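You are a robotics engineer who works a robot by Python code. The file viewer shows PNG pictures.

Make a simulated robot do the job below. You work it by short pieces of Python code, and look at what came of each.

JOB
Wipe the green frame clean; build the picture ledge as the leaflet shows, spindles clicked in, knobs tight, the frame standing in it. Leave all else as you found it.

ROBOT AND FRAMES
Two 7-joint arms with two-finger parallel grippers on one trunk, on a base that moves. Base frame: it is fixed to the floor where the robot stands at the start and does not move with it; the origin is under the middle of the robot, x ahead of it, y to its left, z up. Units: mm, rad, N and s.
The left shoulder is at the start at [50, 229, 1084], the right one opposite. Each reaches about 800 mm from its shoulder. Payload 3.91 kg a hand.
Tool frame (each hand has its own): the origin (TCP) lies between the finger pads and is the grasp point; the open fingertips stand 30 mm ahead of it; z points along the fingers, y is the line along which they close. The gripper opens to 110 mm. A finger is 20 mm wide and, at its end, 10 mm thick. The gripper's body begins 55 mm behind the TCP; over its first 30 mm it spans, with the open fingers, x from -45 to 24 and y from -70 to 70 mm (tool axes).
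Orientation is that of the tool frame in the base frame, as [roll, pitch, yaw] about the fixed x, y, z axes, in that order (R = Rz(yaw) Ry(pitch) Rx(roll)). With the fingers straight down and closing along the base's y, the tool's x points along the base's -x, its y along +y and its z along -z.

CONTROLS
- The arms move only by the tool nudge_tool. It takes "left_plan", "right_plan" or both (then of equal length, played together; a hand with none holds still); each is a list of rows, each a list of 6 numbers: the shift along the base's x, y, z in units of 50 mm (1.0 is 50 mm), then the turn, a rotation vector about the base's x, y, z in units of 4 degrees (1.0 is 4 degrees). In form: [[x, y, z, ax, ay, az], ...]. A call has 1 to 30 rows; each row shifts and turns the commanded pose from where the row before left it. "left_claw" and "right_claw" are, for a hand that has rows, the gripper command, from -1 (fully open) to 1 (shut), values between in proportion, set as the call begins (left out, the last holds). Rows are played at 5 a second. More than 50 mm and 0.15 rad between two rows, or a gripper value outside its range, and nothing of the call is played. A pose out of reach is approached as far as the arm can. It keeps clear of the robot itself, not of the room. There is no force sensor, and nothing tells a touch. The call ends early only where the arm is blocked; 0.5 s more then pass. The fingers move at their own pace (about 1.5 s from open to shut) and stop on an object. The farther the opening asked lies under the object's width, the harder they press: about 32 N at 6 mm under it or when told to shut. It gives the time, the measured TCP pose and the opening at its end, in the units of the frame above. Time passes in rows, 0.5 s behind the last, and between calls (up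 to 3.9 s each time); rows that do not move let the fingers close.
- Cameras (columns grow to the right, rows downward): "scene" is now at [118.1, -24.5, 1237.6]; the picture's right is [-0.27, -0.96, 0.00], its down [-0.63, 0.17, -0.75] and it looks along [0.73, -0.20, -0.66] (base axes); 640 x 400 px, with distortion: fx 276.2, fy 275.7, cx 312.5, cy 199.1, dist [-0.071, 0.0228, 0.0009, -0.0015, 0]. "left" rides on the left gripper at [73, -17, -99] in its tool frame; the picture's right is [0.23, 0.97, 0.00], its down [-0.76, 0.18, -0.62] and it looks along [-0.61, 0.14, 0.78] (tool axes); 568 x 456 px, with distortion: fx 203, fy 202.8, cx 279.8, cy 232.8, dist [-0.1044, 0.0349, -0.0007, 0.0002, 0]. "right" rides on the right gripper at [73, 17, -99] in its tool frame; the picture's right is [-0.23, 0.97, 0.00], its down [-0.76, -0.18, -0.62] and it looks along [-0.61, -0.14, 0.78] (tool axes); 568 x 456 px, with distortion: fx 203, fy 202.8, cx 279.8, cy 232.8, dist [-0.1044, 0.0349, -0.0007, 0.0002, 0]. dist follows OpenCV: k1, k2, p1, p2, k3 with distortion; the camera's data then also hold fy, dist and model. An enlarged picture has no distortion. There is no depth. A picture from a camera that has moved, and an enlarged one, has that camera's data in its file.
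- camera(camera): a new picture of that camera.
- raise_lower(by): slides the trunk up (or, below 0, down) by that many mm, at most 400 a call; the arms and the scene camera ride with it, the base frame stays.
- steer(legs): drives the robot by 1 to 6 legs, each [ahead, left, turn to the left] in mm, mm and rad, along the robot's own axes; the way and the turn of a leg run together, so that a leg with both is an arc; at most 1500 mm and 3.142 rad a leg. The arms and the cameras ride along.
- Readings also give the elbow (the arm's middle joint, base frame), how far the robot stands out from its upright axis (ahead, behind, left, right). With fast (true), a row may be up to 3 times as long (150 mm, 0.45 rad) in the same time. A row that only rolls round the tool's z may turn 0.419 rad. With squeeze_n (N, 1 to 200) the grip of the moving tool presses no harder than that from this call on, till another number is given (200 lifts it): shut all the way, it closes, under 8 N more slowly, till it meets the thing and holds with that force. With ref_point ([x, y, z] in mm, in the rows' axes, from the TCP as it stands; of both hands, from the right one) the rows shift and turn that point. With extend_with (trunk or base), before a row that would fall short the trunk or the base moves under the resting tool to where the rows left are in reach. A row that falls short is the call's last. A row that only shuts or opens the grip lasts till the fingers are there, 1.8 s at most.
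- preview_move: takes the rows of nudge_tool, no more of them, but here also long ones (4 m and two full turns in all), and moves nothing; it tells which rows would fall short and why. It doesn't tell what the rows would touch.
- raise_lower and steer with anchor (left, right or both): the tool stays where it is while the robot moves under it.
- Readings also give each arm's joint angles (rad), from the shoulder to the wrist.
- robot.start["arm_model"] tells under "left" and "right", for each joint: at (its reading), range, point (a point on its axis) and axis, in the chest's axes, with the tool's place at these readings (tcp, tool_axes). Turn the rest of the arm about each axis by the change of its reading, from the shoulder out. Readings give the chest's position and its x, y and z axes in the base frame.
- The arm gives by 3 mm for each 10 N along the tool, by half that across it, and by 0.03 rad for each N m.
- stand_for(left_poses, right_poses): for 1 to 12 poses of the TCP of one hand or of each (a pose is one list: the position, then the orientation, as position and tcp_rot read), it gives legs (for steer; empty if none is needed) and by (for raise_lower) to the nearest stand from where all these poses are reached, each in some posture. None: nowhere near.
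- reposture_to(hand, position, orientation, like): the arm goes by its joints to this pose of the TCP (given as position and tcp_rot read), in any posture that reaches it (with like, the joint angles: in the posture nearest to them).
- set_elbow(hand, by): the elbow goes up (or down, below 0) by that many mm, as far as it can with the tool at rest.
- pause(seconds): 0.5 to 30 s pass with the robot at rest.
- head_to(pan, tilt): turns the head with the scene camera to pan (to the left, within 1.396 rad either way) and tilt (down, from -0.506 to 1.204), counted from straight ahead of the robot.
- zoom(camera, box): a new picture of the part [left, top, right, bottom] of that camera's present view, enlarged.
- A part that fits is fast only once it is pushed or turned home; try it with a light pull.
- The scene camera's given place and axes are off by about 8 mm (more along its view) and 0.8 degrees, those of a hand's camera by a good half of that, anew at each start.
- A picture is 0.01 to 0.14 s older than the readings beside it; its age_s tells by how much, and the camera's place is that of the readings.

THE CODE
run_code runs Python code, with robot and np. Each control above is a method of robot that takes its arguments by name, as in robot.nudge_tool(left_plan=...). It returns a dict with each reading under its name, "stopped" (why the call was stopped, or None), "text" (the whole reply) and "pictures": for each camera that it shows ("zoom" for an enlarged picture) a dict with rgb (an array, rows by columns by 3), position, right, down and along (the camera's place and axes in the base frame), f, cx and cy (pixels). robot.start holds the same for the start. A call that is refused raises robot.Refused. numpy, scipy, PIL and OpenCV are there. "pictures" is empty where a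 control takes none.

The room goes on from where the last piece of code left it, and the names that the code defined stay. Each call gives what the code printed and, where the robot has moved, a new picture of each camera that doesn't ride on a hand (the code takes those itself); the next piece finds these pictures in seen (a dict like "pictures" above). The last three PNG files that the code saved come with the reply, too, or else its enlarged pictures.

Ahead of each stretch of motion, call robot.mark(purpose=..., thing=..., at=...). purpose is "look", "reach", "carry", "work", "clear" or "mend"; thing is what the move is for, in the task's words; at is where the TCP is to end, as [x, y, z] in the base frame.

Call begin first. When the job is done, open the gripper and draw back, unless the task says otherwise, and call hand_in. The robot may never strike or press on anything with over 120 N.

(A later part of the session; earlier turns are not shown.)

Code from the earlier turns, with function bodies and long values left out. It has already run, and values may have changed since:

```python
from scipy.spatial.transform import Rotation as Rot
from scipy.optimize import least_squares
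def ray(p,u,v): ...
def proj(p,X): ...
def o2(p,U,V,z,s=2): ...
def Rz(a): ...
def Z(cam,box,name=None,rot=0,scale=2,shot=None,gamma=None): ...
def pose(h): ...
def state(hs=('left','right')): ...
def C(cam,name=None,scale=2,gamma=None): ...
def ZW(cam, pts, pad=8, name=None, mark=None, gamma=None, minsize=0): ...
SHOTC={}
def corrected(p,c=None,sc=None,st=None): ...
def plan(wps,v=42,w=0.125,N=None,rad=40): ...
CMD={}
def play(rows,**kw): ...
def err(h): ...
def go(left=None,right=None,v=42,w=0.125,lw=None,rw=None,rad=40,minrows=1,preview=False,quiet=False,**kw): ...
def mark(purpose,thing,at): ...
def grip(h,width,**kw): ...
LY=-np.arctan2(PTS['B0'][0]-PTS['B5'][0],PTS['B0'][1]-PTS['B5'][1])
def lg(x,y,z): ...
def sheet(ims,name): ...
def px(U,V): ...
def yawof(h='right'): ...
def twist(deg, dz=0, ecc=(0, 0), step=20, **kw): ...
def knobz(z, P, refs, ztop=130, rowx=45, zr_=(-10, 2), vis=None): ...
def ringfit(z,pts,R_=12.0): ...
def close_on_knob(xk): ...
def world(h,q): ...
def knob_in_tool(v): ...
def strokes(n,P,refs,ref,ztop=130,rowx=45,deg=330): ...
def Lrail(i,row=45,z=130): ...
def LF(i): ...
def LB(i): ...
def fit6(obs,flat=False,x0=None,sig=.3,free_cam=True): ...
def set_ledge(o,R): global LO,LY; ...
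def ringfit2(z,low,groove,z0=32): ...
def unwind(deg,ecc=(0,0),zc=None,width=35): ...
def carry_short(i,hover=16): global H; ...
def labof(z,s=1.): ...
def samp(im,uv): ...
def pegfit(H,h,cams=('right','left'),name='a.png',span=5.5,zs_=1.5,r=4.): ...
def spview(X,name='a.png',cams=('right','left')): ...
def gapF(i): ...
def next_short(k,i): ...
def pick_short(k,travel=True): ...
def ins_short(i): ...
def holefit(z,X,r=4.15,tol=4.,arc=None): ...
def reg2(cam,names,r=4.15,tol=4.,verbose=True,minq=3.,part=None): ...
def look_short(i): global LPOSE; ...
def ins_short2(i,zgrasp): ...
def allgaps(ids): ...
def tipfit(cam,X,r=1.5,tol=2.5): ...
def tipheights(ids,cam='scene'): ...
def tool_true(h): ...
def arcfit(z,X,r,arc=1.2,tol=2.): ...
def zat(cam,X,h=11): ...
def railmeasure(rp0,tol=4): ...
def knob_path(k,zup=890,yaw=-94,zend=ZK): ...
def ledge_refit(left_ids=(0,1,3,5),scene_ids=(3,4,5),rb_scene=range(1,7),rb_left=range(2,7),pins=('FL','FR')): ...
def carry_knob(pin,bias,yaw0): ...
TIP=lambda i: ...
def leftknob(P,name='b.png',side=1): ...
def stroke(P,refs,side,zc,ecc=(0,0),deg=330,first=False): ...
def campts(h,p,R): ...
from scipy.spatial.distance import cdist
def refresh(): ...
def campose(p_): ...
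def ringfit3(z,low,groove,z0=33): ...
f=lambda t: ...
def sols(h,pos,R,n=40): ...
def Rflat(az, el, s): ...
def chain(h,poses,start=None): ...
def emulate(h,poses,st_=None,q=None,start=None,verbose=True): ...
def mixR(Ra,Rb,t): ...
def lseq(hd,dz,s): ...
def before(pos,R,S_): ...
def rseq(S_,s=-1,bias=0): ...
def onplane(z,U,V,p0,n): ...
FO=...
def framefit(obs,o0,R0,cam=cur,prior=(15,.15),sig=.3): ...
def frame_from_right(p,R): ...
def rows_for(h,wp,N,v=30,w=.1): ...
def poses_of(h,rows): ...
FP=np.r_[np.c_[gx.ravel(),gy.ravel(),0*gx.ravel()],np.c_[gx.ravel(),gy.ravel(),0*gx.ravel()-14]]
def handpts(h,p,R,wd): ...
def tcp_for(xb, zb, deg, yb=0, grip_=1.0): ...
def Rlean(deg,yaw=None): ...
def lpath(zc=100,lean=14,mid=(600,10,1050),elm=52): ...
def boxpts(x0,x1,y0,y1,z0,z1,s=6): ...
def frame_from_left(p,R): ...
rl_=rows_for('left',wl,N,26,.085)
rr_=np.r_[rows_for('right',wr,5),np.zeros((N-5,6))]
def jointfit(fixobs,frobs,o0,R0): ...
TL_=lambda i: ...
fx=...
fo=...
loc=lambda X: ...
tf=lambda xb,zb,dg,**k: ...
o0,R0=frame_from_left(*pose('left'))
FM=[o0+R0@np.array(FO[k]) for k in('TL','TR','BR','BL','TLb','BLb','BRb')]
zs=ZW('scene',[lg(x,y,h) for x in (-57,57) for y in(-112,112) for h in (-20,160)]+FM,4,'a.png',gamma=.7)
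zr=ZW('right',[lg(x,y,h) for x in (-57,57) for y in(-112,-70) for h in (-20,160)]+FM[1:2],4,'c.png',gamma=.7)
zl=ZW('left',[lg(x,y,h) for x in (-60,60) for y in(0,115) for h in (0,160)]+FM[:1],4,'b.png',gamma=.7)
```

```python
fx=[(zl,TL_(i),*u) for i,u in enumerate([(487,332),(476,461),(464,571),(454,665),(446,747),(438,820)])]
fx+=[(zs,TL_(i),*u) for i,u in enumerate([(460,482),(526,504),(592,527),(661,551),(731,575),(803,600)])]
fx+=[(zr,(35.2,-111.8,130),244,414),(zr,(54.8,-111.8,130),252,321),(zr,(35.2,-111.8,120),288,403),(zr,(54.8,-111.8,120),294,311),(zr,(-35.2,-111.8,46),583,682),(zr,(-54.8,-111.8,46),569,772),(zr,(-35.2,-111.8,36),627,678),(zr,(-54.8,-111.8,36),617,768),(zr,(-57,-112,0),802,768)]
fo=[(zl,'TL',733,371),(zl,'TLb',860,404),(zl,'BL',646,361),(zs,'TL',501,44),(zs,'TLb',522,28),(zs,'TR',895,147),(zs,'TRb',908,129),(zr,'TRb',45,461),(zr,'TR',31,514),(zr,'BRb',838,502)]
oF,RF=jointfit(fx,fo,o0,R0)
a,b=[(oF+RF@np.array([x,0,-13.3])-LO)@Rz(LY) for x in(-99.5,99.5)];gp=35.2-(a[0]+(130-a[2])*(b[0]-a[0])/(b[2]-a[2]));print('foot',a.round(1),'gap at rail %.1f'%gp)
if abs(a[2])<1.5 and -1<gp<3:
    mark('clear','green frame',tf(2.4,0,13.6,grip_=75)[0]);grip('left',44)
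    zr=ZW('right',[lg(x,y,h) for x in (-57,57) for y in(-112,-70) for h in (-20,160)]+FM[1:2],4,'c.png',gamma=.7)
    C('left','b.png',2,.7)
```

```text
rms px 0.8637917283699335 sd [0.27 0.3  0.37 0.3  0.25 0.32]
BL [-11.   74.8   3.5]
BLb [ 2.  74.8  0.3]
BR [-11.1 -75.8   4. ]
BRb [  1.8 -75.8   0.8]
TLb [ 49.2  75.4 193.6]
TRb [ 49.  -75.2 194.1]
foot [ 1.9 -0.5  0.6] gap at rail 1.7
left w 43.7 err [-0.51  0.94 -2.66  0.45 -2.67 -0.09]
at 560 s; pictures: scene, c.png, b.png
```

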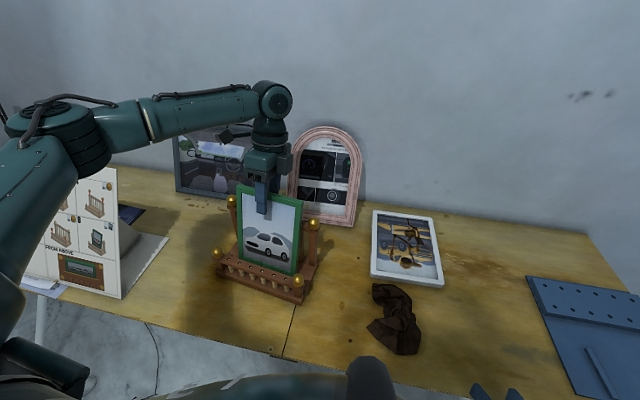

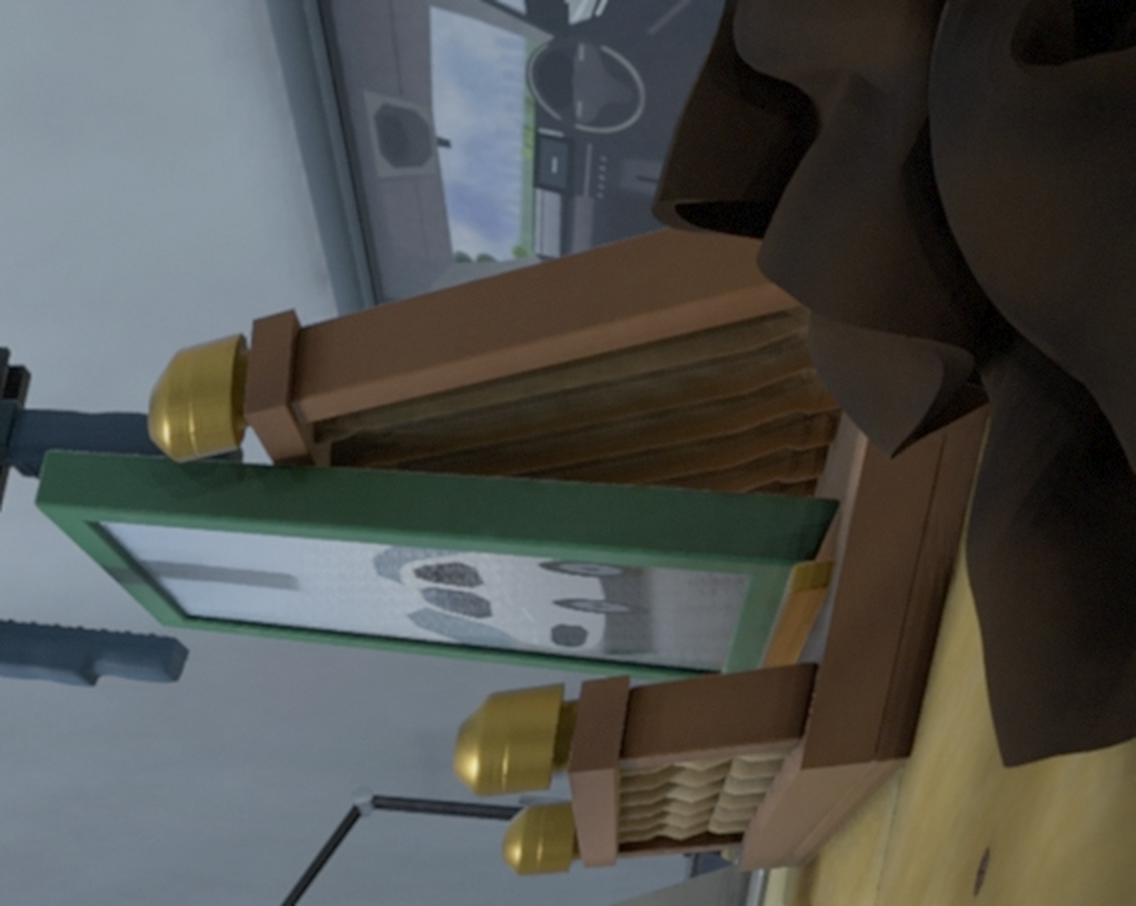

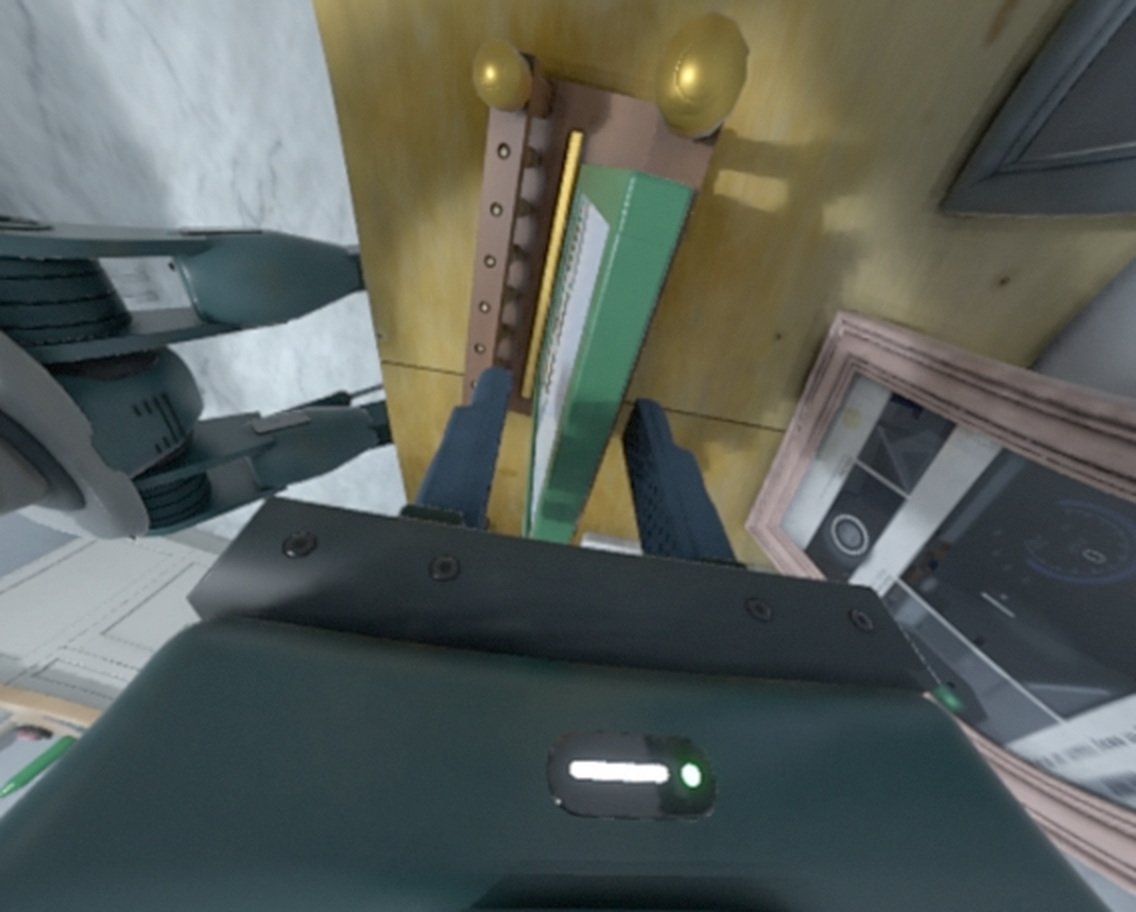

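```python
pL,RLc=CMD['left'];end=np.array([545,150,1040.])
wl=[(pL-68*RLc[:,2],RLc,20),(end,Rlean(0))]
N=plan([CMD['left']]+[(np.array(x[0],float),x[1],*x[2:]) for x in wl],28,.1);rl_=rows_for('left',wl,N,28,.1)
F_=oF+FP@RF.T;print(N,[int(cdist(F_,handpts('left',a,A,60)).min()) for a,A in poses_of('left',rl_)])
t=robot.preview_move(left_plan=rl_.tolist())['text'];print(t)
if 'every row' in t:
    mark('clear','green frame',end);play({'left':rl_,'right':np.zeros((N,6))},left_claw=-1,right_claw=-1);state()
    zs=ZW('scene',[lg(x,y,h) for x in (-57,57) for y in(-112,112) for h in (-20,160)]+FM,4,'a.png',gamma=.8)
    zr=ZW('right',[lg(x,y,h) for x in (-57,57) for y in(-112,112) for h in (-20,160)]+FM,4,'c.png',gamma=.7)
    C('left','b.png',2,.7)
```

```text
11 [21, 21, 31, 38, 33, 33, 44, 63, 85, 103, 108]
every row is in reach
left [544.8, 149.1, 1039.0] [-3.141, 0.001, 1.361] w 110.0 q [1.723, 1.101, -1.511, 2.231, 1.747, -1.681, -0.492] el [442.1, 430.7, 1190.1]
right [401.5, -303.5, 861.0] [-1.055, 0.002, -0.606] w 110.1 q [0.504, 1.126, -1.759, 1.602, 0.628, 1.545, -1.538] el [211.7, -545.6, 1030.9]
t 563.1 chest [164.4, -29.7, 1167.5] [168.2, -29.0, -0.146]
at 563 s; pictures: scene, a.png, c.png, b.png
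```

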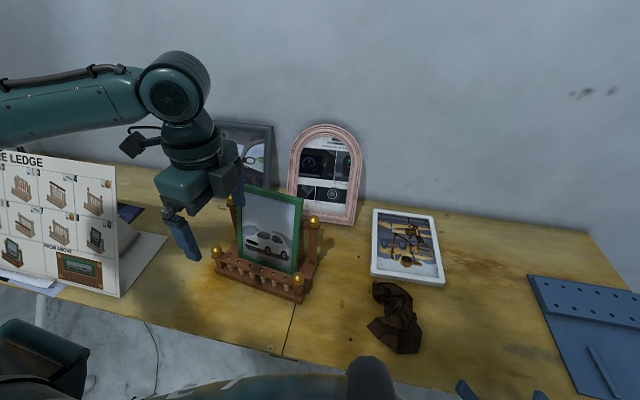

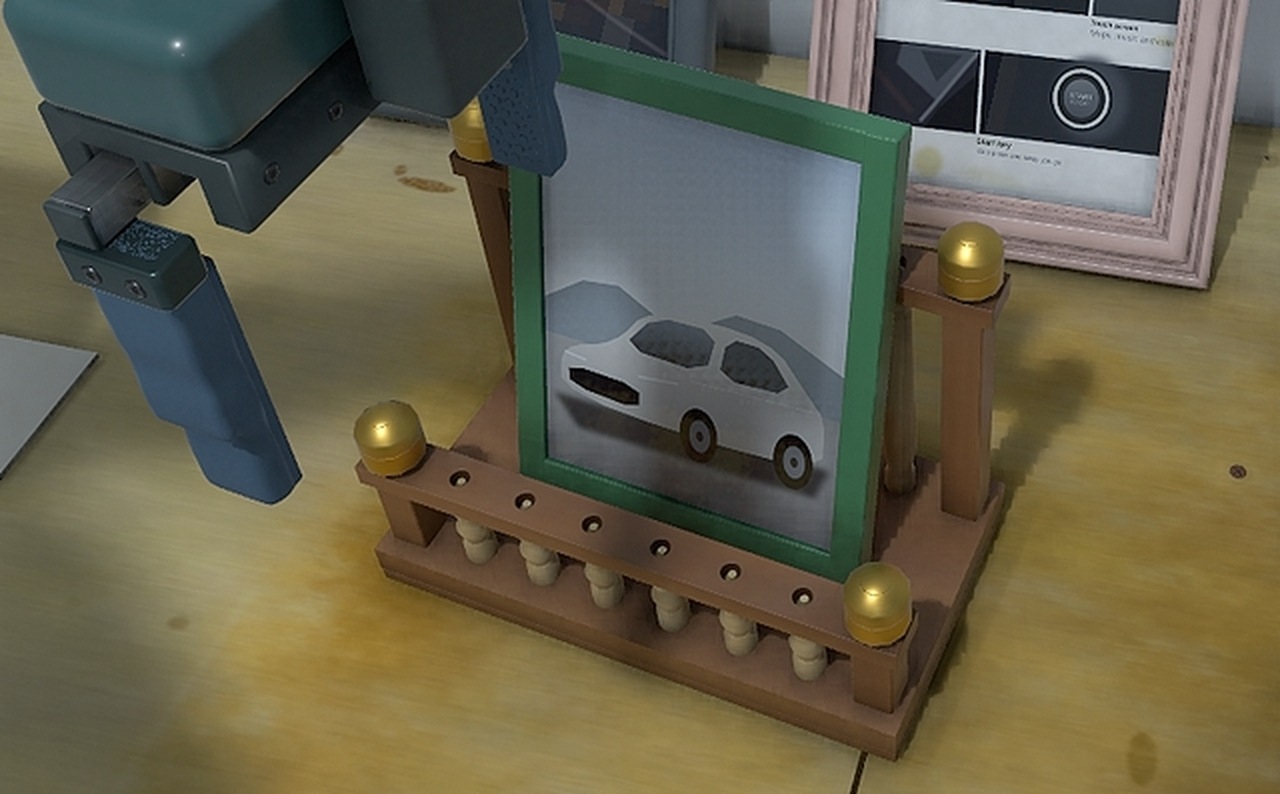

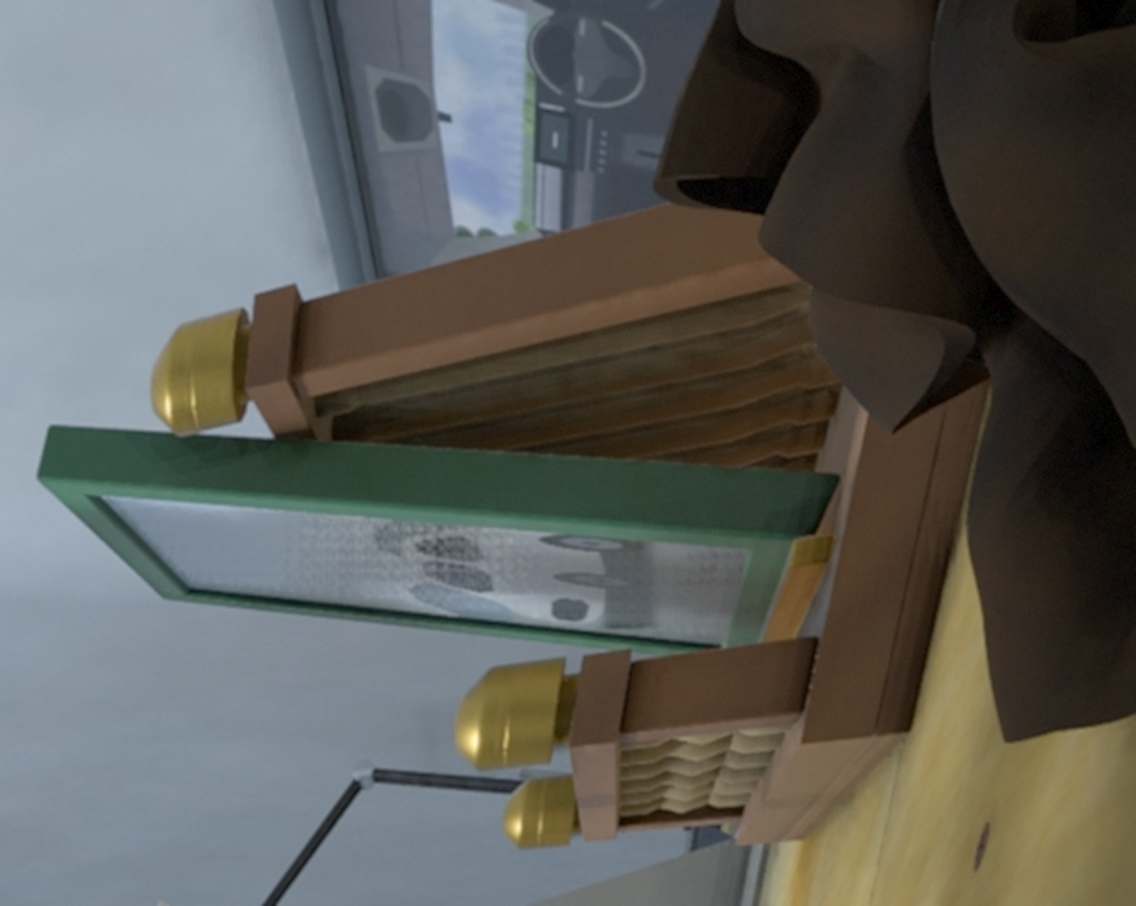

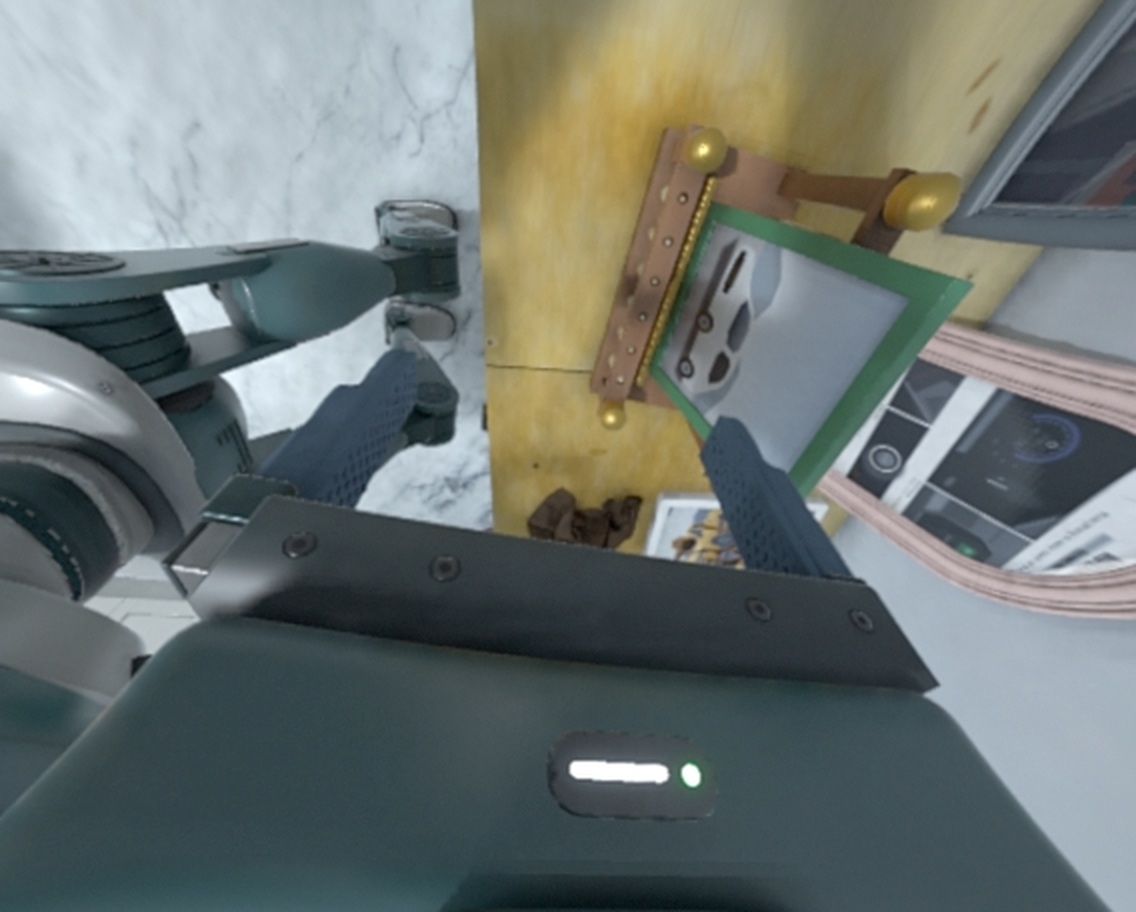

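```python
Z('scene',[0,140,130,305],'a.png')
ZW('left',[oF+RF@np.array(FO[k]) for k in('TL','TR','BR','BL')],3,'b.png',gamma=.8)
s0=robot.start['pictures']['scene'];sheet([np.array(s0['rgb']),C('scene')['rgb']],'c.png')
```

```text
at 563 s; pictures: a.png, b.png, c.png
```

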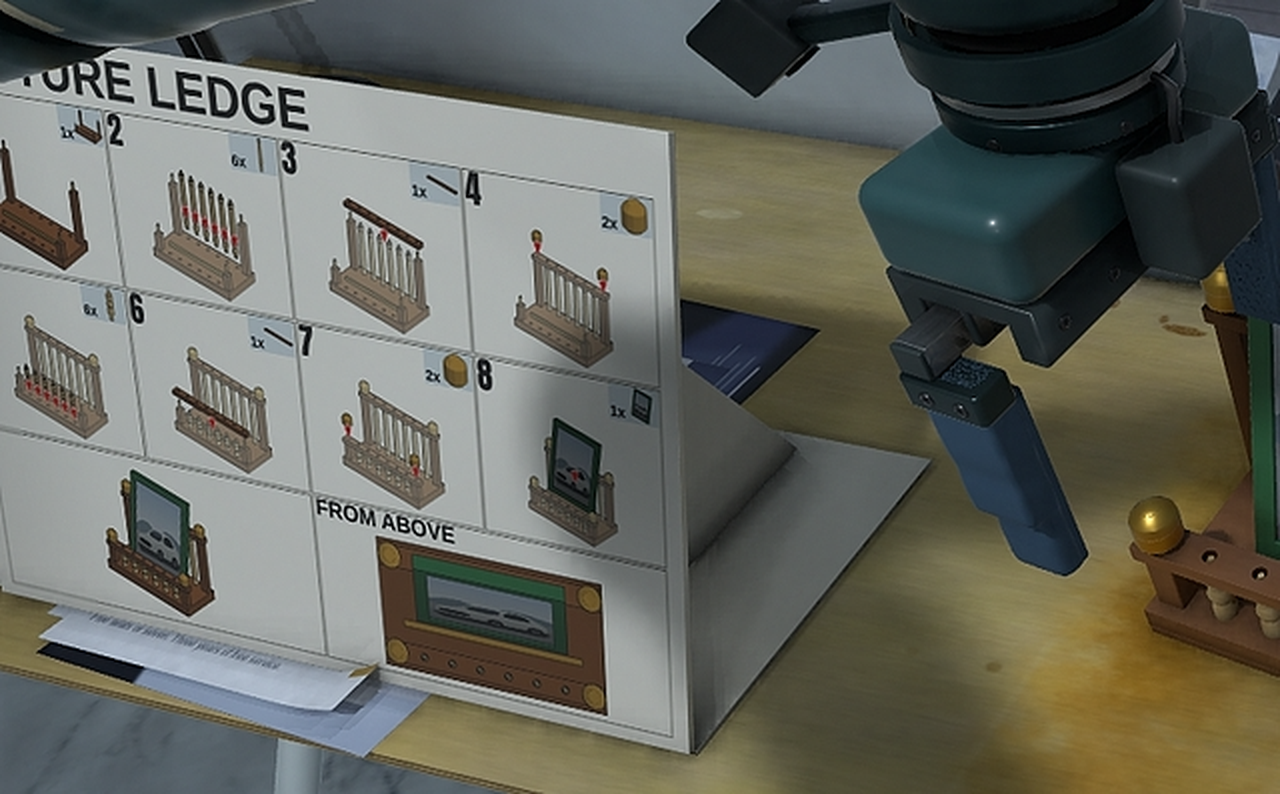

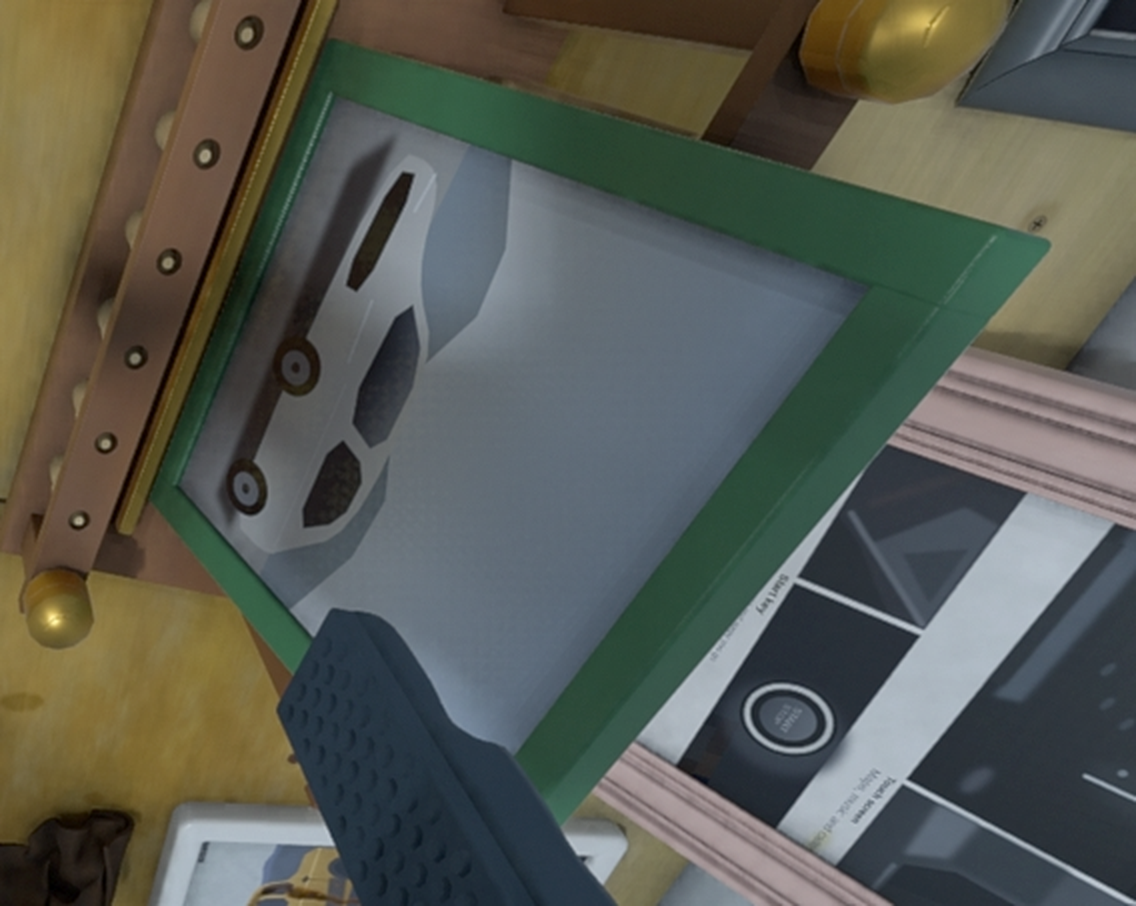

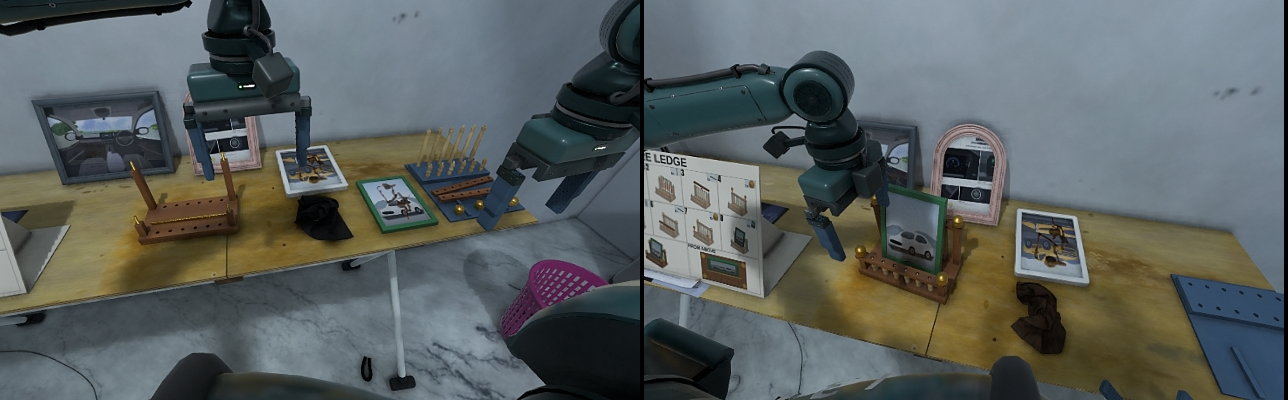

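Request:
hand_in()

```text
Handed in.
```

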